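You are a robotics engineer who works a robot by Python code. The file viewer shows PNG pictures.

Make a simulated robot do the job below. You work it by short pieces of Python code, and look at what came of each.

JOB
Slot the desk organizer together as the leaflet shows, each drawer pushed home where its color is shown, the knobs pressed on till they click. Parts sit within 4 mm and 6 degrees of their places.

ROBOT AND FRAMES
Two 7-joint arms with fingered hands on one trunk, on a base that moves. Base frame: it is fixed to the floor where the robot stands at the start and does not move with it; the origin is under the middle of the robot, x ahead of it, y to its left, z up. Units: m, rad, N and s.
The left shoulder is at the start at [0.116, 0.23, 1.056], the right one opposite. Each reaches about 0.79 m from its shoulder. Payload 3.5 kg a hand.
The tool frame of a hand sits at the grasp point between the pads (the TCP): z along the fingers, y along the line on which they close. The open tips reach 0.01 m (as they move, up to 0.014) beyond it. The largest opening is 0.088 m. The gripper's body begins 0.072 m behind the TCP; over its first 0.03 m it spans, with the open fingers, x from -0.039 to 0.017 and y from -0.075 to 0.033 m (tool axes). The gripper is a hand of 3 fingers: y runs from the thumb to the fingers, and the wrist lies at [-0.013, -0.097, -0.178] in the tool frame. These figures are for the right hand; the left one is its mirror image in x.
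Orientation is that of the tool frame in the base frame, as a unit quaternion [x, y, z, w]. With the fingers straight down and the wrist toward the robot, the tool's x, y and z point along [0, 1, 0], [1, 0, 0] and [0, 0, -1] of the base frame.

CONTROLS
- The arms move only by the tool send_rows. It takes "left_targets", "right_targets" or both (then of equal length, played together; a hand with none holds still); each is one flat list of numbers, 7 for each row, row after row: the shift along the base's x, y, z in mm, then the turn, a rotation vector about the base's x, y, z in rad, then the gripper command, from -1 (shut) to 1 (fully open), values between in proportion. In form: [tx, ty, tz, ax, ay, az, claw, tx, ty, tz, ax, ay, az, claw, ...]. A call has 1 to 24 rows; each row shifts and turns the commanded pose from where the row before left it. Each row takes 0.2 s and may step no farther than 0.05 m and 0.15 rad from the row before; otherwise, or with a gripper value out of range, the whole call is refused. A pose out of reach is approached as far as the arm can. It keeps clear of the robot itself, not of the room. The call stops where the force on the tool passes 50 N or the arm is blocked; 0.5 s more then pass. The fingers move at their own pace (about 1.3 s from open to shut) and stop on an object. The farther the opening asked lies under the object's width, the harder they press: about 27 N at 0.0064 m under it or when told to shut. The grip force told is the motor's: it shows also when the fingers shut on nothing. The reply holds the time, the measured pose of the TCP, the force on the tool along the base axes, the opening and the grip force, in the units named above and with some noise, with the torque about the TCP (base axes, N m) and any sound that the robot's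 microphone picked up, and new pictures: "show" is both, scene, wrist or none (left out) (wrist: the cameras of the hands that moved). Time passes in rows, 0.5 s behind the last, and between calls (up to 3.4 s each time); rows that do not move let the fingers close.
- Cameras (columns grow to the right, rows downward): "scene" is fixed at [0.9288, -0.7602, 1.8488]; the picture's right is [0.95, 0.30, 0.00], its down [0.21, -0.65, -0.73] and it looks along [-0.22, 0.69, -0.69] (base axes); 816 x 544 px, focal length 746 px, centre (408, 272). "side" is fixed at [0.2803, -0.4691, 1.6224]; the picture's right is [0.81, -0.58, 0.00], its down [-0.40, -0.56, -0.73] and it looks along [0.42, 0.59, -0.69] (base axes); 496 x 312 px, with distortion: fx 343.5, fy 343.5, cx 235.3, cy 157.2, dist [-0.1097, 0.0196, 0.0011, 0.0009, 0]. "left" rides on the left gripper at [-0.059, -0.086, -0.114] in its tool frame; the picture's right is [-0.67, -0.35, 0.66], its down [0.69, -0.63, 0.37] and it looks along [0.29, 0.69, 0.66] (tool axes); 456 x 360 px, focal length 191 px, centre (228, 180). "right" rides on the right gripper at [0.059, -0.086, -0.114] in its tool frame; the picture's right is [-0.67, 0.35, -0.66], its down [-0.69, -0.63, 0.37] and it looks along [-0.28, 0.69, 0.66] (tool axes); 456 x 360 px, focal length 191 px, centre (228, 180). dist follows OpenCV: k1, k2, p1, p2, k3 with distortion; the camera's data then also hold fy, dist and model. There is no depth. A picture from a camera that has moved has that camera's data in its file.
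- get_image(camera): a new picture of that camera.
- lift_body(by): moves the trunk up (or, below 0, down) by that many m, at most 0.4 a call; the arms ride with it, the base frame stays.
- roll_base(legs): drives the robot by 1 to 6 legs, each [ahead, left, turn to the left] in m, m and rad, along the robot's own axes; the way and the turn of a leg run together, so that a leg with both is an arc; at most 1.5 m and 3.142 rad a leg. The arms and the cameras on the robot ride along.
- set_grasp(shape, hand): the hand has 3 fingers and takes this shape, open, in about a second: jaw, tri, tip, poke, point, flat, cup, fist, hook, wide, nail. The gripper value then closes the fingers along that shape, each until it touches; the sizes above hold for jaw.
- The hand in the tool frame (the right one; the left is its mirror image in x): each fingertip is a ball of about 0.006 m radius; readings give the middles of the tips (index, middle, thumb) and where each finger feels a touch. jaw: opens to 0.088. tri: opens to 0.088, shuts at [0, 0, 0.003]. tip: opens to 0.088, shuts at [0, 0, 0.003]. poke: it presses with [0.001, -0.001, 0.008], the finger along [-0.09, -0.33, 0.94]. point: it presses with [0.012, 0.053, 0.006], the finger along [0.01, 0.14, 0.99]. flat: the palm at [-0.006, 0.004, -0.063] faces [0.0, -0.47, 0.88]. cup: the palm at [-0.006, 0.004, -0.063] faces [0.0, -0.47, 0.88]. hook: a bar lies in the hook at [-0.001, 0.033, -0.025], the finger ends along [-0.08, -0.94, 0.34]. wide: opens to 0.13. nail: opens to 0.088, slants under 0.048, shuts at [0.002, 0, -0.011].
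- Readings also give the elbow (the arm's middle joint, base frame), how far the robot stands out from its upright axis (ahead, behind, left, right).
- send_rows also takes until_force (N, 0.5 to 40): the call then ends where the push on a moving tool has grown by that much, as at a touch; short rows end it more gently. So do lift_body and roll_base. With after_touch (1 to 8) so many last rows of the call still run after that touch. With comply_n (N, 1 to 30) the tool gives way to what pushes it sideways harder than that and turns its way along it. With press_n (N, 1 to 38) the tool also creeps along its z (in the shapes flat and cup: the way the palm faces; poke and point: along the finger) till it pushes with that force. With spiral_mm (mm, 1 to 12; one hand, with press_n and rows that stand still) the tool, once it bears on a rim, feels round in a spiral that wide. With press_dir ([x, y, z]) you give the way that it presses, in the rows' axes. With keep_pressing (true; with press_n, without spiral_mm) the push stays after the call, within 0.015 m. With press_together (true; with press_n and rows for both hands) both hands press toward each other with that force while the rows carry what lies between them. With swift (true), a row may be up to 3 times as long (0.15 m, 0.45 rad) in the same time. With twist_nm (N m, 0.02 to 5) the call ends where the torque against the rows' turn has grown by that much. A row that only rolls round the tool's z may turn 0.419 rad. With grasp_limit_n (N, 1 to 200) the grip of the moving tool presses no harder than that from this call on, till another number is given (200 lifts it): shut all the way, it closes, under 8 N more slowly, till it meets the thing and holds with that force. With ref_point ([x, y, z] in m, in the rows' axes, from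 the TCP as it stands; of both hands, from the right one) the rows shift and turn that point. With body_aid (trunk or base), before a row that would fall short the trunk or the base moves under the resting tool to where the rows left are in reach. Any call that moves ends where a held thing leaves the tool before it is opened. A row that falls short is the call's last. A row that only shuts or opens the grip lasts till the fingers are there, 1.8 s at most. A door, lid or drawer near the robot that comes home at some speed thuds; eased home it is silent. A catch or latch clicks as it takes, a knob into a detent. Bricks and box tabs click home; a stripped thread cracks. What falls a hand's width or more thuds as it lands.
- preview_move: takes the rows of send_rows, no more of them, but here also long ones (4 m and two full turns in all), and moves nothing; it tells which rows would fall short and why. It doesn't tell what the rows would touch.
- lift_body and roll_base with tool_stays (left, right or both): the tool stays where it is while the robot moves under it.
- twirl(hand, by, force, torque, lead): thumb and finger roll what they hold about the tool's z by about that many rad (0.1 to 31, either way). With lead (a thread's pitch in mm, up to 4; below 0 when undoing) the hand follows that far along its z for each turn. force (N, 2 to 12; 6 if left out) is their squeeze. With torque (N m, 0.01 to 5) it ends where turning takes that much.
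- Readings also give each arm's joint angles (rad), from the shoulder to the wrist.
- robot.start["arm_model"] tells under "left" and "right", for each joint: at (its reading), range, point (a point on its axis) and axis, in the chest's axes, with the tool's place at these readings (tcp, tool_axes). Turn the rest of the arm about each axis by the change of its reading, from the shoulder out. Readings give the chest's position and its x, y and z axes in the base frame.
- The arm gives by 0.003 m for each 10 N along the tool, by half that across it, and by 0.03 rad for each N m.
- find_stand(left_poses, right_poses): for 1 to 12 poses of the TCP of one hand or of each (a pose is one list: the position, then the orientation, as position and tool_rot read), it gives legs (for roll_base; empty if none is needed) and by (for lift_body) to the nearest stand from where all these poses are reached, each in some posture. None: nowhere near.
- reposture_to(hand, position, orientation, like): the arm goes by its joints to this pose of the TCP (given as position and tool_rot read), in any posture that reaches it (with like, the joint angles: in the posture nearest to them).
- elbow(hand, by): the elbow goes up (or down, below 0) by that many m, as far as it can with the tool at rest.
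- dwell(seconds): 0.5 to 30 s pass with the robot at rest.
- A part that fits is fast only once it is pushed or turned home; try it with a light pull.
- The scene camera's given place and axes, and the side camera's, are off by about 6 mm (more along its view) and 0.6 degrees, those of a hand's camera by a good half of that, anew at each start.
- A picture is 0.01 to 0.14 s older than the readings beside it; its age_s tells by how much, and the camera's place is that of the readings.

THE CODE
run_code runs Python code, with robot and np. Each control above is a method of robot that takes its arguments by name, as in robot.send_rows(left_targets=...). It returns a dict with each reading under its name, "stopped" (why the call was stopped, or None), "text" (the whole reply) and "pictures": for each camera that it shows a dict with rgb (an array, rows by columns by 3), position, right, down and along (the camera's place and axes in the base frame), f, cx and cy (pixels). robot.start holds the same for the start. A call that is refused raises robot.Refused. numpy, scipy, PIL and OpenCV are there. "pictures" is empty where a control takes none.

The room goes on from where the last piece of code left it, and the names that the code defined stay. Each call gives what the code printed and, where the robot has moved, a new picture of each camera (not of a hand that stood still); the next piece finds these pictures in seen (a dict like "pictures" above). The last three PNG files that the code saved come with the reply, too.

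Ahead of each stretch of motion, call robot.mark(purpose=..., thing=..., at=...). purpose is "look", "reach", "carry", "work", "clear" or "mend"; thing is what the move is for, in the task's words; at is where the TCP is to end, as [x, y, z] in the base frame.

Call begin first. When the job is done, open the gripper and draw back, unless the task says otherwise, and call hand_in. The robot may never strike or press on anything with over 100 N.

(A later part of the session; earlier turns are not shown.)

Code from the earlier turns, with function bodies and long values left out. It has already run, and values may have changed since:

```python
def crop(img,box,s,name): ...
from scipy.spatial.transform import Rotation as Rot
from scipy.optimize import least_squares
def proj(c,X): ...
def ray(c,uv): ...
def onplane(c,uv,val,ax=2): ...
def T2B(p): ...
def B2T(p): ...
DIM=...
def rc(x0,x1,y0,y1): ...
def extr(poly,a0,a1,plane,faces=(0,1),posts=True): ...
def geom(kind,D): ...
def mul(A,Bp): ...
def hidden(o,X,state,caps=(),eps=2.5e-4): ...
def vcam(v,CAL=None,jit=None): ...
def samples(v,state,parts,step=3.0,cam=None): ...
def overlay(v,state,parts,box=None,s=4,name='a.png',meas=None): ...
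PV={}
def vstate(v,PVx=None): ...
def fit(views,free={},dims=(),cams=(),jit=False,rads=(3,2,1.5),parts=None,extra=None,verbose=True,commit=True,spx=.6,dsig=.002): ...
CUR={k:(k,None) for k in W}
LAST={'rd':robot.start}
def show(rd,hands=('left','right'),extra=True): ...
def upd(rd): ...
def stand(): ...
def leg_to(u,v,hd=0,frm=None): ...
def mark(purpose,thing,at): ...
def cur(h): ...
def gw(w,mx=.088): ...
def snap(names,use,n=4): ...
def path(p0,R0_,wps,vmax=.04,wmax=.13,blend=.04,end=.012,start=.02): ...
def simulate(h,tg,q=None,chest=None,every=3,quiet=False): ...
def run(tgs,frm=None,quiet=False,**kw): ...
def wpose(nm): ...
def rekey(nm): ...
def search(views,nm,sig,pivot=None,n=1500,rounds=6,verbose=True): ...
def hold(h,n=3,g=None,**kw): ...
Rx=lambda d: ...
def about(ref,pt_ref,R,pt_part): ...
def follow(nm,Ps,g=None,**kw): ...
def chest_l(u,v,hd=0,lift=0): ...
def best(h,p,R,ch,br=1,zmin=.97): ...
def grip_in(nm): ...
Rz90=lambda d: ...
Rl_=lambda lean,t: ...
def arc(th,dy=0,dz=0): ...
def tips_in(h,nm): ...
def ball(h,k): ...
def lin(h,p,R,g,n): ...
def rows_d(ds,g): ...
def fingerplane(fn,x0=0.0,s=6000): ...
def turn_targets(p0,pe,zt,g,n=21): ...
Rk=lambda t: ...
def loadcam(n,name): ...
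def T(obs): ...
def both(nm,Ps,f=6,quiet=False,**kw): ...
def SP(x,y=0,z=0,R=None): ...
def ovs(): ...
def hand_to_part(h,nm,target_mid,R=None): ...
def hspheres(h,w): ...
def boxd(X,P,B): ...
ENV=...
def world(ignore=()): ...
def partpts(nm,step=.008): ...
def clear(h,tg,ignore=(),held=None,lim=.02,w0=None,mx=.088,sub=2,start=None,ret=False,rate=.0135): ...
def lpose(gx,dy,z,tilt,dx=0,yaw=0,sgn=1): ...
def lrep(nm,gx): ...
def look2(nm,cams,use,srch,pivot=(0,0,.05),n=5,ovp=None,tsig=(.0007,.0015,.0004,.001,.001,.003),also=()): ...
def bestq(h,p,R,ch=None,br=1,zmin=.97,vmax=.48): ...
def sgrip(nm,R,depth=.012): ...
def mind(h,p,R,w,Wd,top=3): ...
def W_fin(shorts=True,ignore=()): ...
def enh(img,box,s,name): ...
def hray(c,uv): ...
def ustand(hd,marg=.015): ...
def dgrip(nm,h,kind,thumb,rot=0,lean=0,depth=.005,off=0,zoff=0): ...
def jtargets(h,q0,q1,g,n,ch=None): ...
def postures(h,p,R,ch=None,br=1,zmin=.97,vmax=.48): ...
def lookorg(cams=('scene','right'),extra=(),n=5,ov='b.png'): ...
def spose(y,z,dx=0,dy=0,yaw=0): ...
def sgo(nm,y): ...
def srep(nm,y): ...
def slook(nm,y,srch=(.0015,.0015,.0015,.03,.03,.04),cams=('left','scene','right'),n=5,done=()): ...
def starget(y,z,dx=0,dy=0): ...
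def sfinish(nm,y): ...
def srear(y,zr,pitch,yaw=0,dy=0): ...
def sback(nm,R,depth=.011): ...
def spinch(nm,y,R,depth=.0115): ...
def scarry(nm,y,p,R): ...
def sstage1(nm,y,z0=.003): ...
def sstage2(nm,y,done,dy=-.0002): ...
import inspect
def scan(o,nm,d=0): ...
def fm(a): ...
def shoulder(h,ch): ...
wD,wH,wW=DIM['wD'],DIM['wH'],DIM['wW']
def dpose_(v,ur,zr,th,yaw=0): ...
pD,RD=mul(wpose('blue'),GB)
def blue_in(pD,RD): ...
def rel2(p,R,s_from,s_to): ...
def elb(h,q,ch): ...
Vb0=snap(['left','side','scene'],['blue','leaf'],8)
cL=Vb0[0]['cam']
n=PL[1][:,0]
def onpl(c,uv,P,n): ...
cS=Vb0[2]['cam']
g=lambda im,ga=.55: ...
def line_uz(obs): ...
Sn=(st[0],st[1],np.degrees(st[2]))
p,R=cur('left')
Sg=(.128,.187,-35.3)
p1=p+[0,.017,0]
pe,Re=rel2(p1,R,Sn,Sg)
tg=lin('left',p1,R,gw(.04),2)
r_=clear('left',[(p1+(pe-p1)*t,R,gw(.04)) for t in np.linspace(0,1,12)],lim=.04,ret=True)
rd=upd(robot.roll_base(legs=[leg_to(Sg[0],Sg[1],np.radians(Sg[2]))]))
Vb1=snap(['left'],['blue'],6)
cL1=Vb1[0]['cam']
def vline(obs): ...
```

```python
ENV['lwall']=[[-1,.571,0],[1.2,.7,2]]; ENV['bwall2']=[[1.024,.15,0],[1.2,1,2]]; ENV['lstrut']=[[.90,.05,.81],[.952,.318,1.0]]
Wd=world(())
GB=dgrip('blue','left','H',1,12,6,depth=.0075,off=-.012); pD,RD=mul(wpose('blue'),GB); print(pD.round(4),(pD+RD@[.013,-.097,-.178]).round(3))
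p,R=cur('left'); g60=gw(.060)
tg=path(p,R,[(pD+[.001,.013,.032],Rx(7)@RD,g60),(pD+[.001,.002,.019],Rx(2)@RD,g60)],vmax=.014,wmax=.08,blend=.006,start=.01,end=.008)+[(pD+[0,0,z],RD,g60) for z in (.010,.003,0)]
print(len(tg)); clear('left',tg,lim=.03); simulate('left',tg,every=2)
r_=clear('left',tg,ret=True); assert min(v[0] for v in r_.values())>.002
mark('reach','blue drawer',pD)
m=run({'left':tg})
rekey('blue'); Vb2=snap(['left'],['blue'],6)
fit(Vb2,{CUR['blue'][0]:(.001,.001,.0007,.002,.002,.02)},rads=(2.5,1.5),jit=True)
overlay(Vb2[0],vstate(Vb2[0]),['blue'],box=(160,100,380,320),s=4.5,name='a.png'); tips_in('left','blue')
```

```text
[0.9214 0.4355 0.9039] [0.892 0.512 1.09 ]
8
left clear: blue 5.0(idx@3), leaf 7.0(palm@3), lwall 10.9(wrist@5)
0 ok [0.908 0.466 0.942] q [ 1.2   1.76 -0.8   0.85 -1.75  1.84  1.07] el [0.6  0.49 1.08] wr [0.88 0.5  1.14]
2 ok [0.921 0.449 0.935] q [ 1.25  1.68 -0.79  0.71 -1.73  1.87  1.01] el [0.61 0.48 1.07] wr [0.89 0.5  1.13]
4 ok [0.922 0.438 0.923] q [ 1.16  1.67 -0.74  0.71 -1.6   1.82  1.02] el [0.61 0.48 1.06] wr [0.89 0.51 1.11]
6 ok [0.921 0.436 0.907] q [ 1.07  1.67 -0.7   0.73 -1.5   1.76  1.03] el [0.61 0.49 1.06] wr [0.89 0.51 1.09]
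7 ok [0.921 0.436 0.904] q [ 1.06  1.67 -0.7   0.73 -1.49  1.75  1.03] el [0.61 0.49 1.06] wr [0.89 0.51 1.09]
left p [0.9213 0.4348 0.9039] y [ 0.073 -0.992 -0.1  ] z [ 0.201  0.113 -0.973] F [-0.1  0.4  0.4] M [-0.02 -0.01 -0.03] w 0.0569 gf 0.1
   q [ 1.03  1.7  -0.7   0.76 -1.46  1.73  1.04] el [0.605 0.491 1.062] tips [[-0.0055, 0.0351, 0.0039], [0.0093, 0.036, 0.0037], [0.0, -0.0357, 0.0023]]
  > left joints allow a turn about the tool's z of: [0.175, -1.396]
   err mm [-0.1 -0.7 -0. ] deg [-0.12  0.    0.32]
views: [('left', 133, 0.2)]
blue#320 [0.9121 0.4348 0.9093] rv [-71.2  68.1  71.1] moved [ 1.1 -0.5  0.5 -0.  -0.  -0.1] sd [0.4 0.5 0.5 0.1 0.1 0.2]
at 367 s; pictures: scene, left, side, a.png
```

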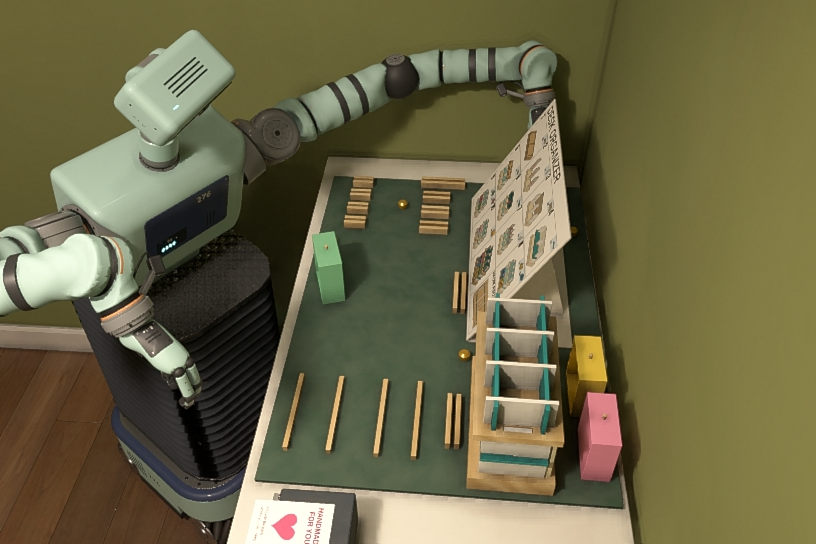

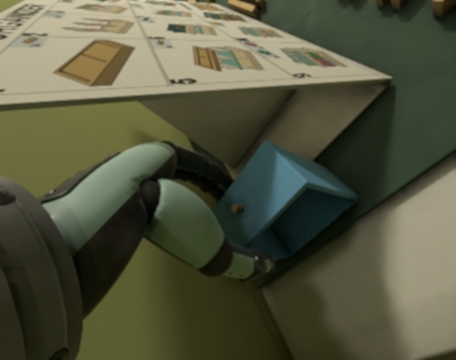

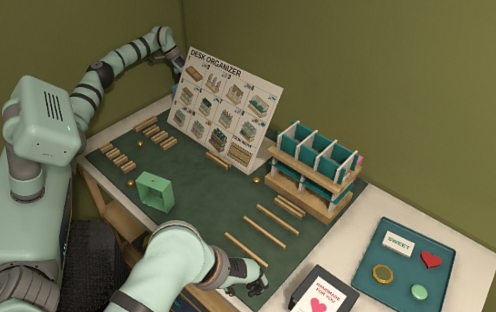

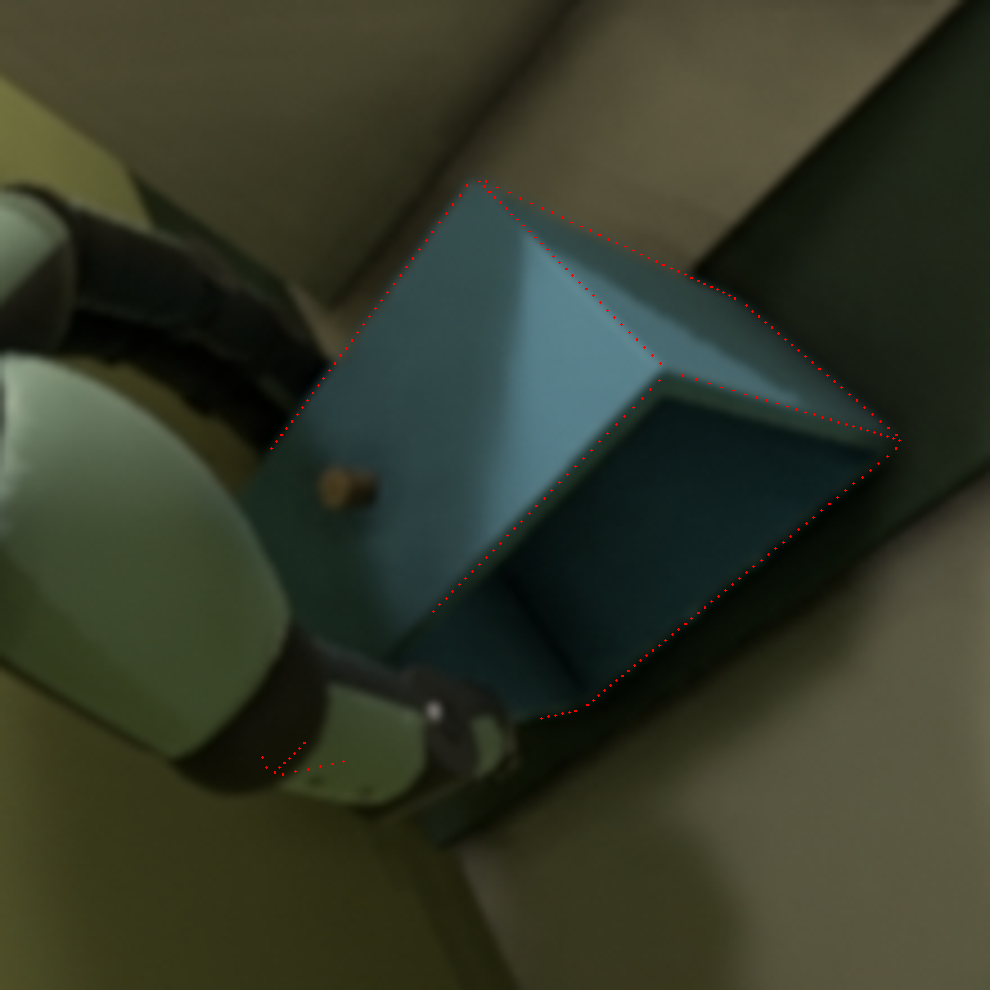

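```python
print(tips_in('left','blue'))
gD=gw(.030)
mark('carry','blue drawer',(.75,-.163,.87))
m=hold('left',3,g=gD,grasp_limit_n=12)
print(tips_in('left','blue'))
rekey('blue'); Vb3=snap(['left'],['blue'],6)
fit(Vb3,{CUR['blue'][0]:(.001,.001,.0007,.02,.01,.03)},rads=(2.5,1.5),jit=True)
overlay(Vb3[0],vstate(Vb3[0]),['blue'],box=(160,100,380,320),s=4.5,name='a.png'); print(tips_in('left','blue'))
```

```text
[[ 13.8  -5.6 -34.9]
 [ 10.7 -20.1 -35.7]
 [  4.   -8.6  35.4]]
left p [0.9215 0.4348 0.9036] y [ 0.069 -0.993 -0.099] z [ 0.201  0.111 -0.973] F [-0.3  0.2  0.4] M [-0.03 -0.01 -0.02] w 0.0217 gf 2.0
   q [ 1.03  1.69 -0.7   0.75 -1.46  1.74  1.04] el [0.604 0.49  1.059] tips [[-0.0047, 0.0143, 0.0029], [0.0092, 0.017, 0.0032], [0.0, -0.0142, 0.0019]]
  > left_mean force: [0.15, -0.04, 0.0]
  > left_touch: [[-0.0052, 0.0129, -0.0042], -, [-0.0005, -0.0199, -0.0316]]
  > right_mean force: [-0.16, 0.08, 0.11]
  > left joints allow a turn about the tool's z of: [0.175, -1.396]
   err mm [ 0.3 -0.1 -0.3] deg [-0.09  0.02 -0.24]
[[ 10.9  -5.8 -14.4]
 [  8.6 -19.6 -17. ]
 [  6.1  -9.5  13.9]]
views: [('left', 21, 0.35)]
blue#321 [0.9126 0.4343 0.9095] rv [-70.2  68.5  70.3] moved [ 0.6 -0.5  0.2  0.2  0.  -1.2] sd [0.5 0.6 0.6 1.  0.5 0.7]
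[[ 11.1  -5.6 -13.8]
 [  8.7 -19.3 -16.1]
 [  6.4  -8.7  14.6]]
at 369 s; pictures: scene, left, side, a.png
```

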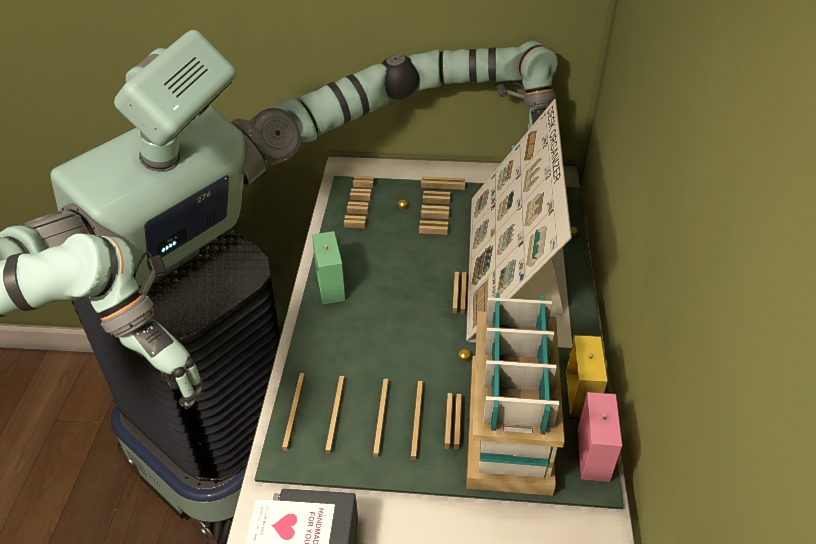

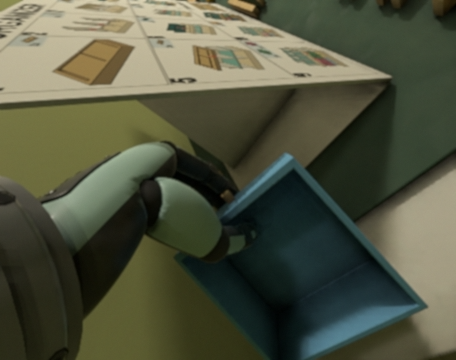

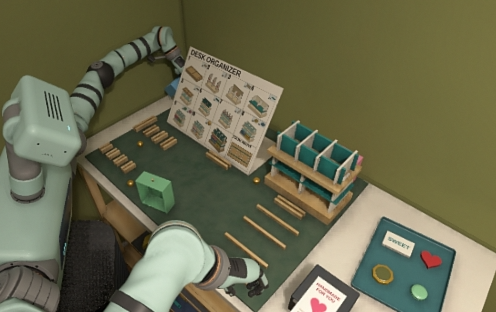

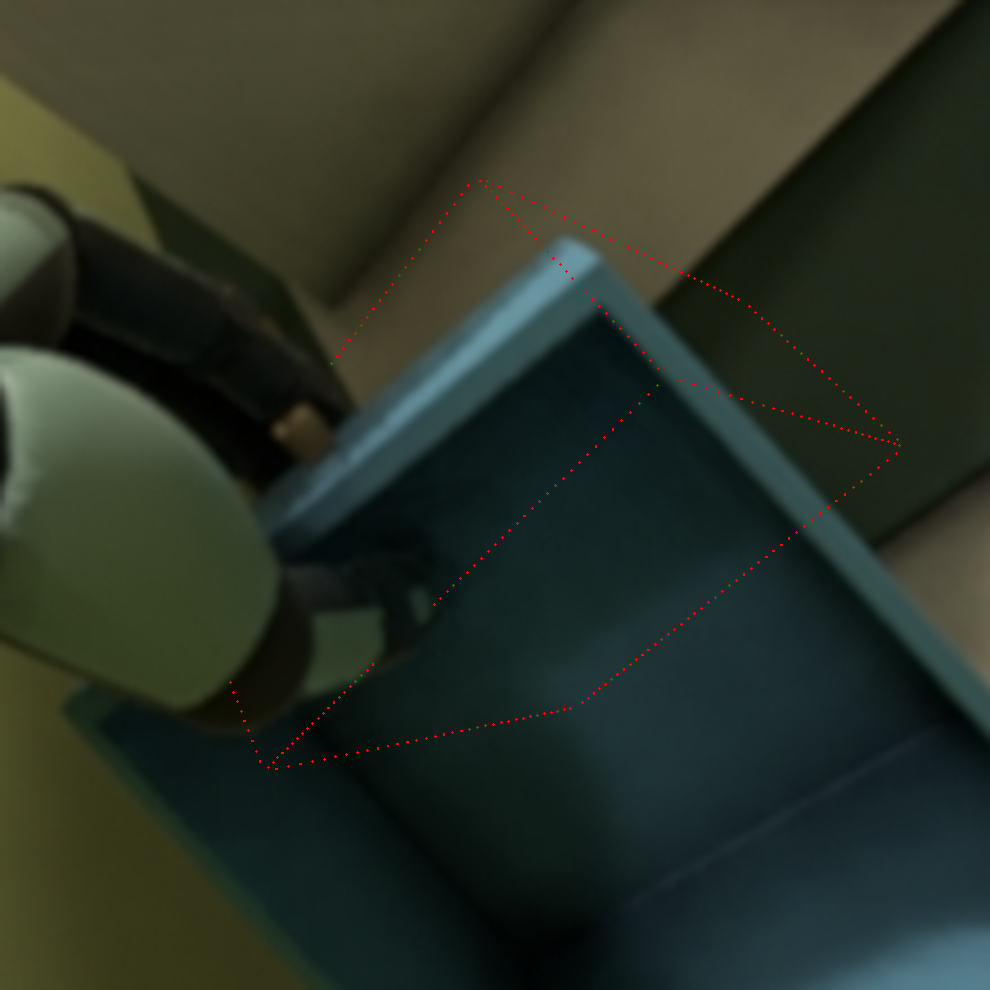

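```python
def pnp(c,P0,pairs,sig=None):
    X=np.array([a for a,b in pairs],float); U=np.array([b for a,b in pairs],float)
    def f(x):
        R=Rot.from_rotvec(x[3:]).as_matrix()@P0[1]; Y=X@R.T+P0[0]+x[:3]
        return np.concatenate([np.ravel(proj(c,T2B(y)))-u for y,u in zip(Y,U)])
    r=least_squares(f,np.zeros(6)); print('res',r.fun.round(1)); return (P0[0]+r.x[:3],Rot.from_rotvec(r.x[3:]).as_matrix()@P0[1])
cB=Vb3[0]['cam']; P0=wpose('blue'); P0=(P0[0],Rx(50)@P0[1])
Pn=pnp(cB,P0,[((0,wW/2,wH/2),(293.3,157.3)),((0,wW/2,-wH/2),(286.7,152.4)),((0,-wW/2,wH/2),(173.8,257.8)),((wD,wW/2,wH/2),(428,306)),((wD-.004,-wW/2+.004,-wH/2+.004),(281,307.8))])
rekey('blue'); PV[CUR['blue'][0]]=Pn
Vb4=snap(['left','side'],['blue'],8)
fit(Vb4[:1],{CUR['blue'][0]:(.002,.002,.002,.03,.03,.03)},rads=(3,2,1.5),jit=False)
P=wpose('blue'); print(P[0].round(4),P[1].round(3))
for x in (0,wD):
    for y in (-1,1):
        for z in (-1,1): print((round(x,3),y,z),(P[0]+P[1]@[x,y*wW/2,z*wH/2]).round(4))
print(tips_in('left','blue')); p,R=cur('left')
for t in LAST['rd']['left_touch']:
    if t is not None: print('touch',(P[1].T@(p+R@np.array(t)-P[0])*1e3).round(1))
overlay(Vb4[0],vstate(Vb4[0]),['blue'],box=(150,120,456,360),s=3.4,name='a.png'); crop(g(Vb4[1]['cam']['rgb'],.7),(140,40,210,120),12,'b.png')
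crop(g(Vb4[0]['cam']['rgb'],.55),(170,150,300,280),7.5,'c.png')
```

```text
res [-0.8  1.   0.4 -1.1  1.5  0.1  1.1 -0.7 -2.8  0.6]
views: [('left', 83, 0.35)]
blue#322 [0.9032 0.4394 0.9227] rv [-38.8  23.3  80.9] moved [-0.5  1.1  1.2 -0.9  1.2 -0.6] sd [1.4 0.5 0.7 0.3 1.1 0.8]
[0.9032 0.4394 0.9227] [[ 0.136 -0.982 -0.131]
 [ 0.762  0.019  0.647]
 [-0.633 -0.188  0.751]]
(0, -1, -1) [0.9525 0.4242 0.915 ]
(0, -1, 1) [0.9467 0.4528 0.9481]
(0, 1, -1) [0.8596 0.426  0.8972]
(0, 1, 1) [0.8538 0.4545 0.9304]
(np.float64(0.098), -1, -1) [0.9658 0.499  0.8528]
(np.float64(0.098), -1, 1) [0.96   0.5276 0.886 ]
(np.float64(0.098), 1, -1) [0.8729 0.5008 0.8351]
(np.float64(0.098), 1, 1) [0.8671 0.5293 0.8682]
[[  3.2 -10.9 -32.4]
 [  2.1 -24.9 -33.7]
 [ 22.2 -13.6 -10.7]]
touch [ -1.  -10.2 -26.5]
touch [  1.7 -12.3  16.4]
at 369 s; pictures: a.png, b.png, c.png
```

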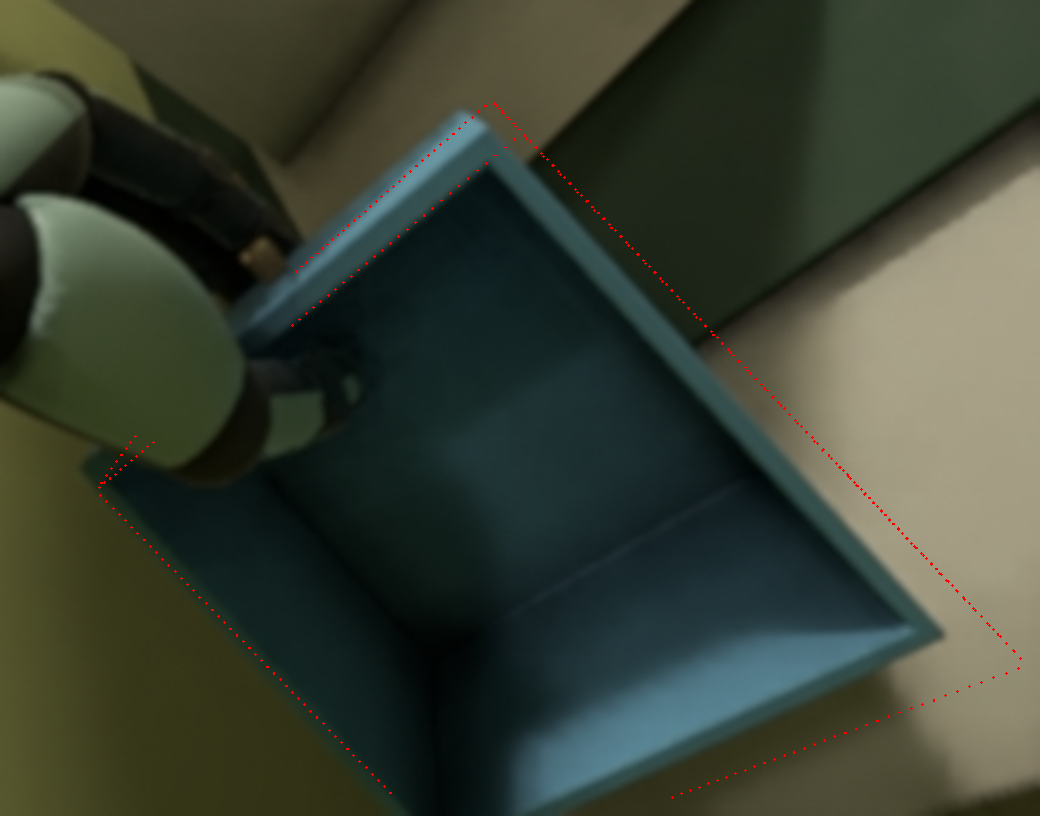

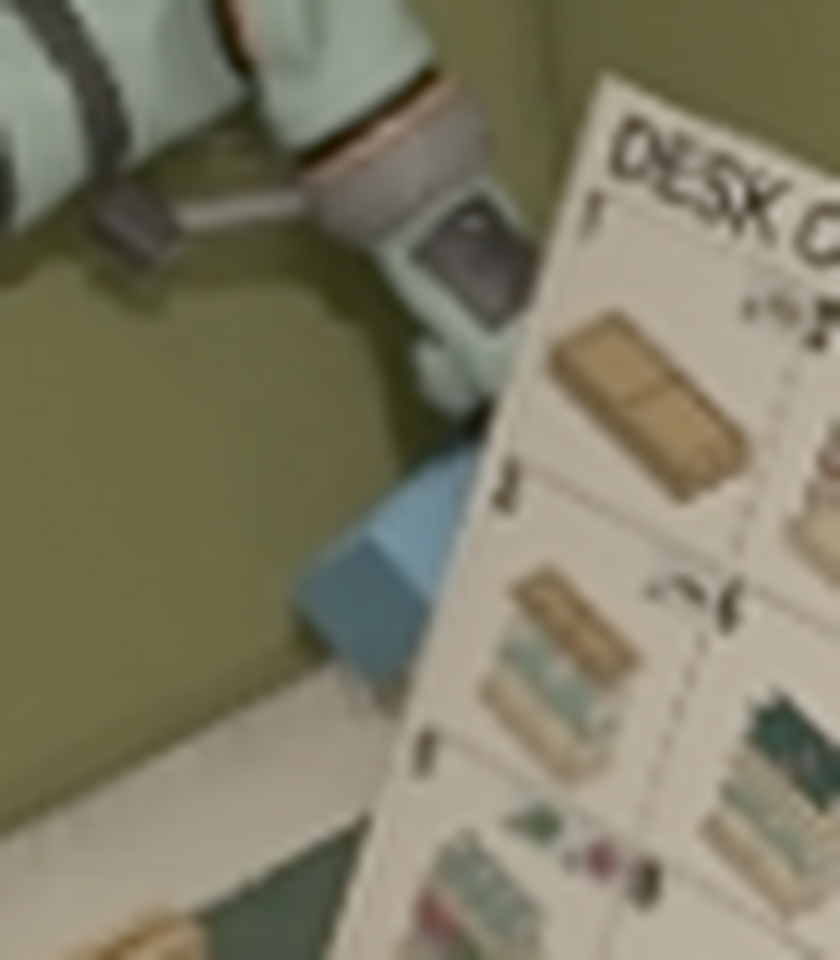

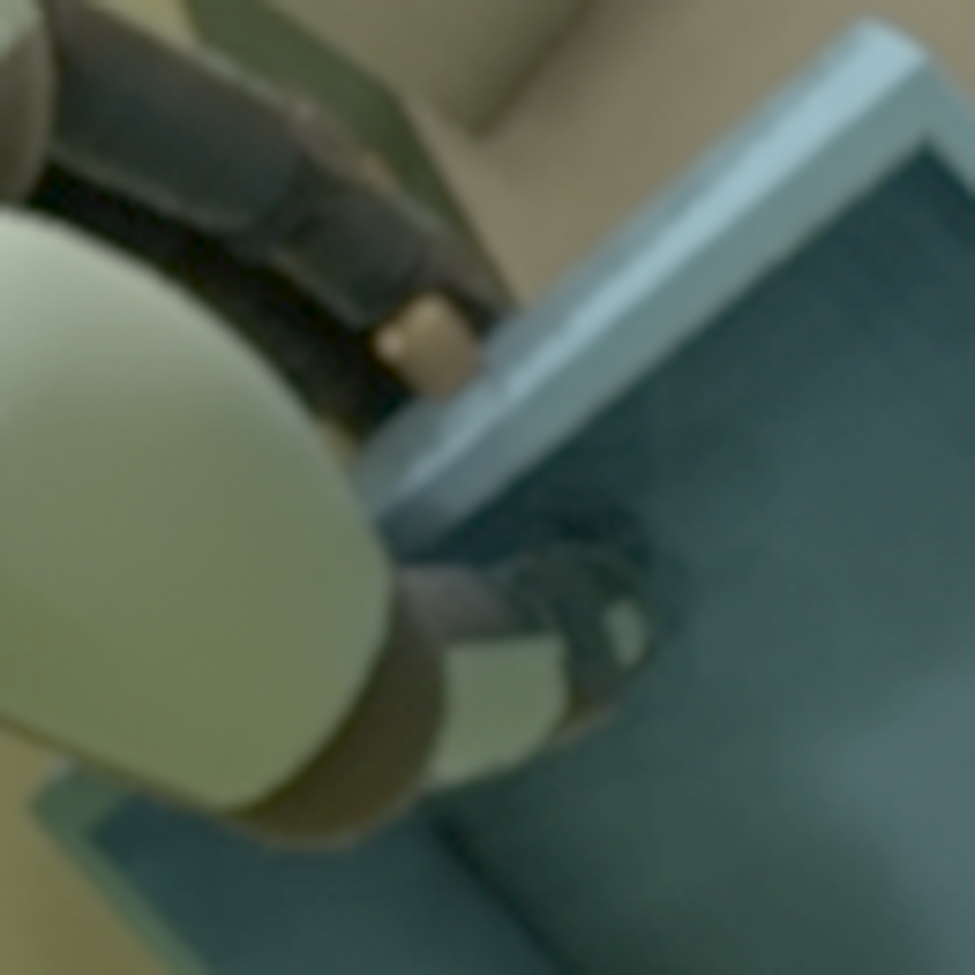

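```python
ge=geom('drawer',DIM); print(type(ge),len(ge),[type(x) for x in ge],[np.shape(x) for x in ge]); print(np.round(ge[0],4)[:4])
import dis
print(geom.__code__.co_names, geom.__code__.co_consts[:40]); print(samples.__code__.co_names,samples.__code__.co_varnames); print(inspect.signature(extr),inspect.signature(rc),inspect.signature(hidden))
print(Pn[0].round(4),Pn[1].round(3))
```

```text
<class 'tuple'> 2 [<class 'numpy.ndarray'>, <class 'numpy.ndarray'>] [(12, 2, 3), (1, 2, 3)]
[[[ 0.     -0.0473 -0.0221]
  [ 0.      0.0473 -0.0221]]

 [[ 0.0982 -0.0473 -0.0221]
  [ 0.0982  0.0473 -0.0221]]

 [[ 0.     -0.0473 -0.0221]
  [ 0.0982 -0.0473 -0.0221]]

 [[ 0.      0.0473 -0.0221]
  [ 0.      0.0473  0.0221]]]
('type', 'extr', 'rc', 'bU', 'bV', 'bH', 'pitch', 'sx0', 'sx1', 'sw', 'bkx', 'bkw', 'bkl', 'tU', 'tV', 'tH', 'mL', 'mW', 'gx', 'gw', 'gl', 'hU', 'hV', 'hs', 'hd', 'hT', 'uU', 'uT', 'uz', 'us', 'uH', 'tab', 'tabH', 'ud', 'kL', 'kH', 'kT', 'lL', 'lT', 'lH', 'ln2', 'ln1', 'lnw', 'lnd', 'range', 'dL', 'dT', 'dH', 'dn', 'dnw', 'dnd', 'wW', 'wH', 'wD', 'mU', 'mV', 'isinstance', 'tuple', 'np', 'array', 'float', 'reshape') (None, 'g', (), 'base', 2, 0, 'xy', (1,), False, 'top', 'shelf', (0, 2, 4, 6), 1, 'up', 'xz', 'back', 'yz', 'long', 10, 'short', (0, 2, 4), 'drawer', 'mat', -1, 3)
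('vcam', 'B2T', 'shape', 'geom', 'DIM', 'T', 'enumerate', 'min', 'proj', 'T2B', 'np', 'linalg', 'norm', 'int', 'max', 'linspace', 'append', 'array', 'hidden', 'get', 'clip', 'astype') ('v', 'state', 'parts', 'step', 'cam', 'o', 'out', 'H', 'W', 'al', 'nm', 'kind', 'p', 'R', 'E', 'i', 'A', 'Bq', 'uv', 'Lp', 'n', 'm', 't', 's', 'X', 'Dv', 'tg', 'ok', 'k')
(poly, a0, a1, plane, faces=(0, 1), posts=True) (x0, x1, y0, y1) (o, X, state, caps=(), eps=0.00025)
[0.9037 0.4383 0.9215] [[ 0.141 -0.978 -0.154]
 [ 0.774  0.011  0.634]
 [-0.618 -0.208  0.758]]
at 369 s; pictures: none, as the robot has not moved
```

```python
_geom0=geom
DIM.update(wf=.005,ws=.003,wr=.003,wb=.003)
def geom(kind,D):
    if kind!='drawer': return _geom0(kind,D)
    E,_=_geom0(kind,D); W,H,L=D['wW']/2,D['wH']/2,D['wD']; x0,x1,y1,z0=D['wf'],L-D['wr'],W-D['ws'],-H+D['wb']
    c=[(x0,-y1),(x1,-y1),(x1,y1),(x0,y1)]; Ei=[]
    for a,b in zip(c,c[1:]+c[:1]): Ei.append([(*a,H),(*b,H)])
    B=[[(0,-W,-H),(x0,W,H)],[(x1,-W,-H),(L,W,H)],[(0,-W,-H),(L,-y1,H)],[(0,y1,-H),(L,W,H)],[(0,-W,-H),(L,W,z0)]]
    return np.concatenate([E,np.array(Ei,float)]),np.array(B,float)
PV[CUR['blue'][0]]=Pn
for v in Vb4: v['objs']['blue']=v['objs']['blue']
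fit(Vb4[:1],{CUR['blue'][0]:(.002,.002,.002,.02,.02,.02)},dims=('wf','ws','wr'),rads=(1.5,1.5,1.2),jit=False)
print({k:round(DIM[k],4) for k in ('wf','ws','wr')})
P=wpose('blue'); print(P[0].round(4),P[1].round(3))
print(np.array([(P[0]+P[1]@[x,y*wW/2,z*wH/2]) for x in (0,wD) for y in (-1,1) for z in (-1,1)]).round(3))
print(tips_in('left','blue')); p,R=cur('left')
for t in LAST['rd']['left_touch']:
    if t is not None: print('touch',(P[1].T@(p+R@np.array(t)-P[0])*1e3).round(1))
overlay(Vb4[0],vstate(Vb4[0]),['blue'],box=(150,120,456,360),s=3.4,name='a.png'); overlay(Vb4[1],vstate(Vb4[1]),['blue'],box=(140,40,210,120),s=12,name='b.png')
```

```text
views: [('left', 146, 0.25)]
blue#322 [0.9035 0.4387 0.922 ] rv [-39.8  21.3  80.2] moved [-0.2  0.4  0.6 -0.5 -0.9 -0.6] sd [0.8 0.5 0.8 0.4 0.8 0.6]
{'wf': (np.float64(4.4), np.float64(0.4)), 'ws': (np.float64(2.8), np.float64(0.5)), 'wr': (np.float64(3.0), np.float64(2.0))}
{'wf': np.float64(0.0044), 'ws': np.float64(0.0028), 'wr': np.float64(0.003)}
[0.9035 0.4387 0.922 ] [[ 0.158 -0.975 -0.159]
 [ 0.767  0.02   0.641]
 [-0.622 -0.223  0.751]]
[[0.953 0.424 0.916]
 [0.946 0.452 0.949]
 [0.861 0.425 0.895]
 [0.854 0.454 0.928]
 [0.969 0.499 0.855]
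 [0.962 0.527 0.888]
 [0.876 0.501 0.834]
 [0.869 0.529 0.867]]
[[  3.3  -9.8 -31.7]
 [  2.5 -23.8 -33.4]
 [ 22.5 -12.6 -10.3]]
touch [ -0.9  -9.3 -25.8]
touch [  2.2 -12.5  17. ]
at 369 s; pictures: a.png, b.png
```

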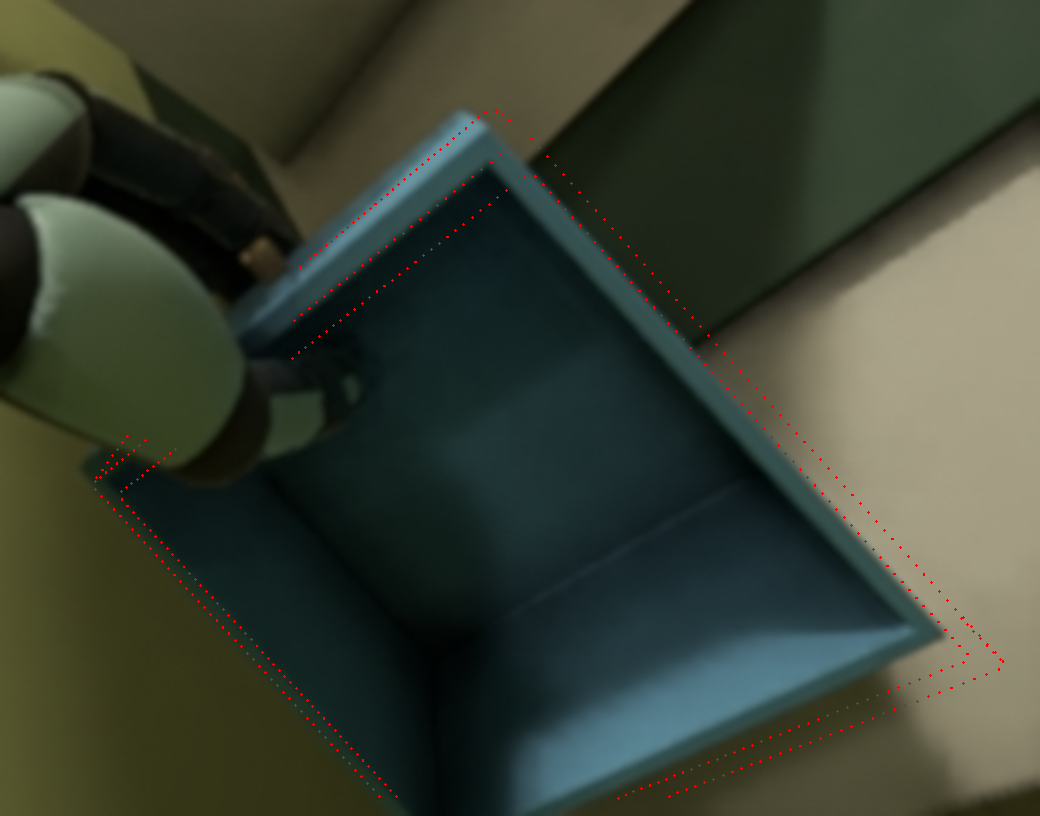

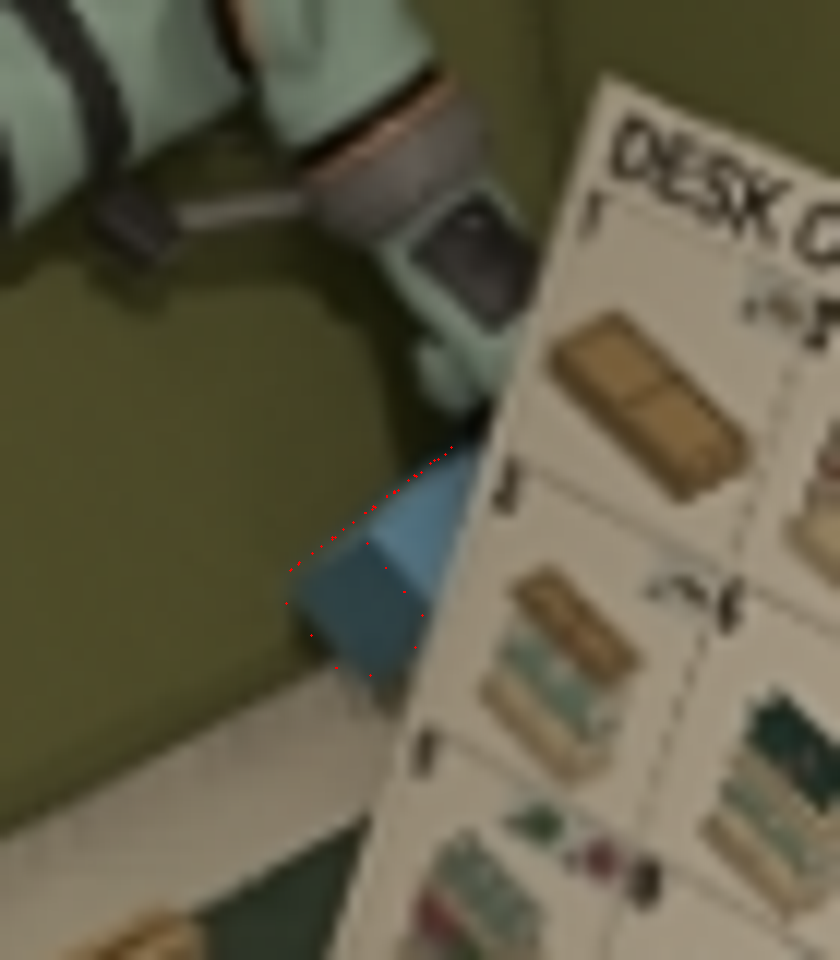

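```python
cB=vcam(Vb4[0]); print(cB.keys(),(B2T(cB['position'])-B2T(Vb4[0]['cam']['position'])).round(4),cB['f'])
Pn=pnp(cB,Pn,[((0,wW/2,wH/2),(293.3,157.3)),((0,wW/2,-wH/2),(286.7,152.4)),((0,-wW/2,wH/2),(173.8,257.8)),((wD,wW/2,wH/2),(428,306.5)),((wD-.004,-wW/2+.004,-wH/2+.004),(281,307.8))])
PV[CUR['blue'][0]]=Pn; DIM.update(wf=.0055,ws=.003,wr=.003)
fit(Vb4[:1],{CUR['blue'][0]:(.002,.002,.002,.02,.02,.02)},dims=('wf','ws','wr'),rads=(2,1.5,1.2),jit=False)
P=wpose('blue'); print(P[0].round(4),P[1].round(3))
print(np.array([(P[0]+P[1]@[x,y*wW/2,z*wH/2]) for x in (0,wD) for y in (-1,1) for z in (-1,1)]).round(3))
print(tips_in('left','blue')); p,R=cur('left')
for t in LAST['rd']['left_touch']:
    if t is not None: print('touch',(P[1].T@(p+R@np.array(t)-P[0])*1e3).round(1))
overlay(Vb4[0],vstate(Vb4[0]),['blue'],box=(150,120,456,360),s=3.4,name='a.png')
cL1=vcam(Vb1[0]); cL=vcam(Vb0[0]); cS=vcam(Vb0[2])
print(vline([(cL1,(230+340/8,250+525/8)),(cL1,(230+130/8,250+830/8)),(cL,(190+440/9,290+520/9)),(cS,(440+770/5,70+220/5)),(cS,(612,20))]))
print('table corner',B2T(onplane(cL1,(230+428/8,250+362/8),.808)).round(4),B2T(onplane(cL,(190+482/9,290+415/9),.808)).round(4))
for nm,uv,z in (('strut rear foot',(450,392),.814),('strut side',(600,152),.814),('foot edge',(780,350),.812),('foot rear',(400,378),.812),('foot rear2',(490,490),.812),('leaf corner',(1025,30),.812),('k4',(378,412),.826)):
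    print(nm,B2T(onplane(cL1,(120+uv[0]/5,70+uv[1]/5),z)).round(4))
for uv in ((0,288),(300,222),(700,125)): print('leaf edge',onpl(cL1,(120+uv[0]/5,70+uv[1]/5),wpose('leaf')[0],n).round(4))
```

```text
dict_keys(['position', 'right', 'down', 'along', 'f', 'cx', 'cy', 'age_s', 'rgb']) [ 0.0035 -0.0049 -0.0015] 190.8
res [-0.9  1.1  0.5 -1.   1.4 -0.   1.1 -0.8 -2.9  0.6]
views: [('left', 188, 0.18)]
blue#322 [0.9076 0.4335 0.9214] rv [-40.3  20.7  80.7] moved [ 0.1  0.2  1.  -0.4 -1.1  0.2] sd [0.4 0.2 0.4 0.2 0.5 0.4]
{'wf': (np.float64(6.9), np.float64(0.6)), 'ws': (np.float64(2.9), np.float64(0.3)), 'wr': (np.float64(3.2), np.float64(0.7))}
[0.9076 0.4335 0.9214] [[ 0.153 -0.973 -0.173]
 [ 0.77   0.008  0.639]
 [-0.62  -0.231  0.75 ]]
[[0.957 0.419 0.916]
 [0.95  0.447 0.949]
 [0.865 0.42  0.894]
 [0.858 0.448 0.927]
 [0.972 0.495 0.855]
 [0.965 0.523 0.888]
 [0.88  0.495 0.833]
 [0.873 0.524 0.866]]
[[  6.1  -5.4 -27.3]
 [  5.2 -19.4 -29.3]
 [ 25.4  -8.6  -6.1]]
touch [  1.9  -5.  -21.4]
touch [ 5.2 -8.8 21.3]
(array([1.0435, 0.572 ]), array([-0.0004, -0.0001,  0.0005,  0.    , -0.    ]))
table corner [1.0169 0.5604 0.808 ] [1.0142 0.56   0.808 ]
strut rear foot [0.9544 0.3143 0.814 ]
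strut side [0.8608 0.3123 0.814 ]
foot edge [0.8675 0.3997 0.812 ]
foot rear [0.968  0.2899 0.812 ]
foot rear2 [0.9679 0.3501 0.812 ]
leaf corner [0.777  0.3953 0.812 ]
k4 [0.9757 0.3015 0.826 ]
leaf edge [0.8913 0.3932 1.0065]
leaf edge [0.8708 0.3952 0.9709]
leaf edge [0.8309 0.3967 0.9019]
at 369 s; pictures: a.png
```

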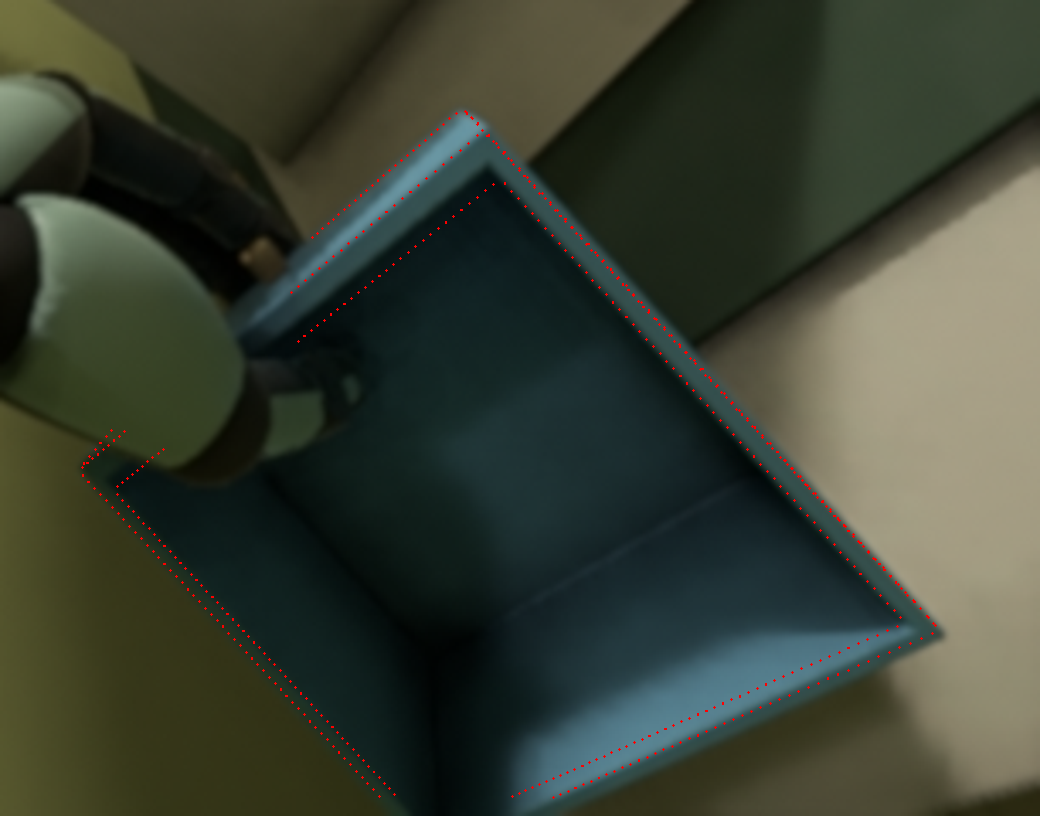

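```python
ENV['bwall2']=[[1.043,.0,0],[1.2,1,2]]; ENV['lwall']=[[-1,.571,0],[1.2,.7,2]]; ENV['lstrut']=[[.90,.05,.81],[.956,.315,1.0]]
DIM.update(wf=.0052,ws=.003,wr=.003)
mark('mend','blue drawer',cur('left')[0])
gS=gw(.001)
m=hold('left',3,g=gS,grasp_limit_n=7)
rekey('blue'); Vb5=snap(['left'],['blue'],6)
search(Vb5,'blue',(.002,.002,.002,.05,.04,.04),pivot=(.005,-.01,0))
fit(Vb5,{CUR['blue'][0]:(.002,.002,.002,.02,.02,.02)},rads=(2,1.5,1.2),jit=False)
overlay(Vb5[0],vstate(Vb5[0]),['blue'],box=(150,120,456,360),s=3.4,name='a.png')
def drep(nm,h):
    P=wpose(nm); print(nm,P[0].round(4),'x',P[1][:,0].round(3),'z',P[1][:,2].round(3)); print(' tips',tips_in(h,nm).tolist()); p,R=cur(h)
    print(' touch',[None if t is None else (P[1].T@(p+R@np.array(t)-P[0])*1e3).round(1).tolist() for t in LAST['rd'].get(h+'_touch') or []],'x in tool',(R.T@P[1][:,0]).round(3),'y in tool',(R.T@P[1][:,1]).round(3))
drep('blue','left')
```

```text
left p [0.9215 0.4348 0.9036] y [ 0.069 -0.993 -0.099] z [ 0.201  0.111 -0.973] F [ 0.2  0.8 -0.6] M [-0.03 -0.    0.  ] w 0.0164 gf 6.8
   q [ 1.03  1.69 -0.7   0.75 -1.46  1.74  1.04] el [0.604 0.49  1.059] tips [[-0.0051, 0.011, 0.0024], [0.0088, 0.0129, 0.0018], [0.0014, -0.0093, 0.001]]
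  > left_mean force: [-0.11, -0.02, -0.1]
  > left_touch: [[-0.0049, 0.0127, -0.0036], -, [-0.0006, -0.0186, -0.035]]
  > right_mean force: [-0.02, -0.1, -0.15]
  > left joints allow a turn about the tool's z of: [0.175, -1.396]
   err mm [0. 0. 0.] deg [0. 0. 0.]
search blue 287.6 -> 540.3 [-1.5  0.1  1.7  6.7  0.7  0.9]
views: [('left', 210, 0.18)]
blue#323 [0.9068 0.4332 0.9223] rv [-34.4  15.6  82.7] moved [ 0.6 -0.2 -0.5  0.4 -0.2  0.4] sd [0.3 0.2 0.5 0.4 0.4 0.3]
blue [0.9068 0.4332 0.9223] x [ 0.129  0.844 -0.521] z [-0.179  0.537  0.825]
 tips [[5.6, -5.7, -26.1], [4.6, -19.7, -26.5], [20.9, -11.1, -12.1]]
 touch [[0.6, -6.1, -22.5], None, [5.5, -9.2, 21.7]] x in tool [ 0.058 -0.777  0.626] y in tool [-0.998 -0.059  0.019]
at 370 s; pictures: scene, left, side, a.png
```

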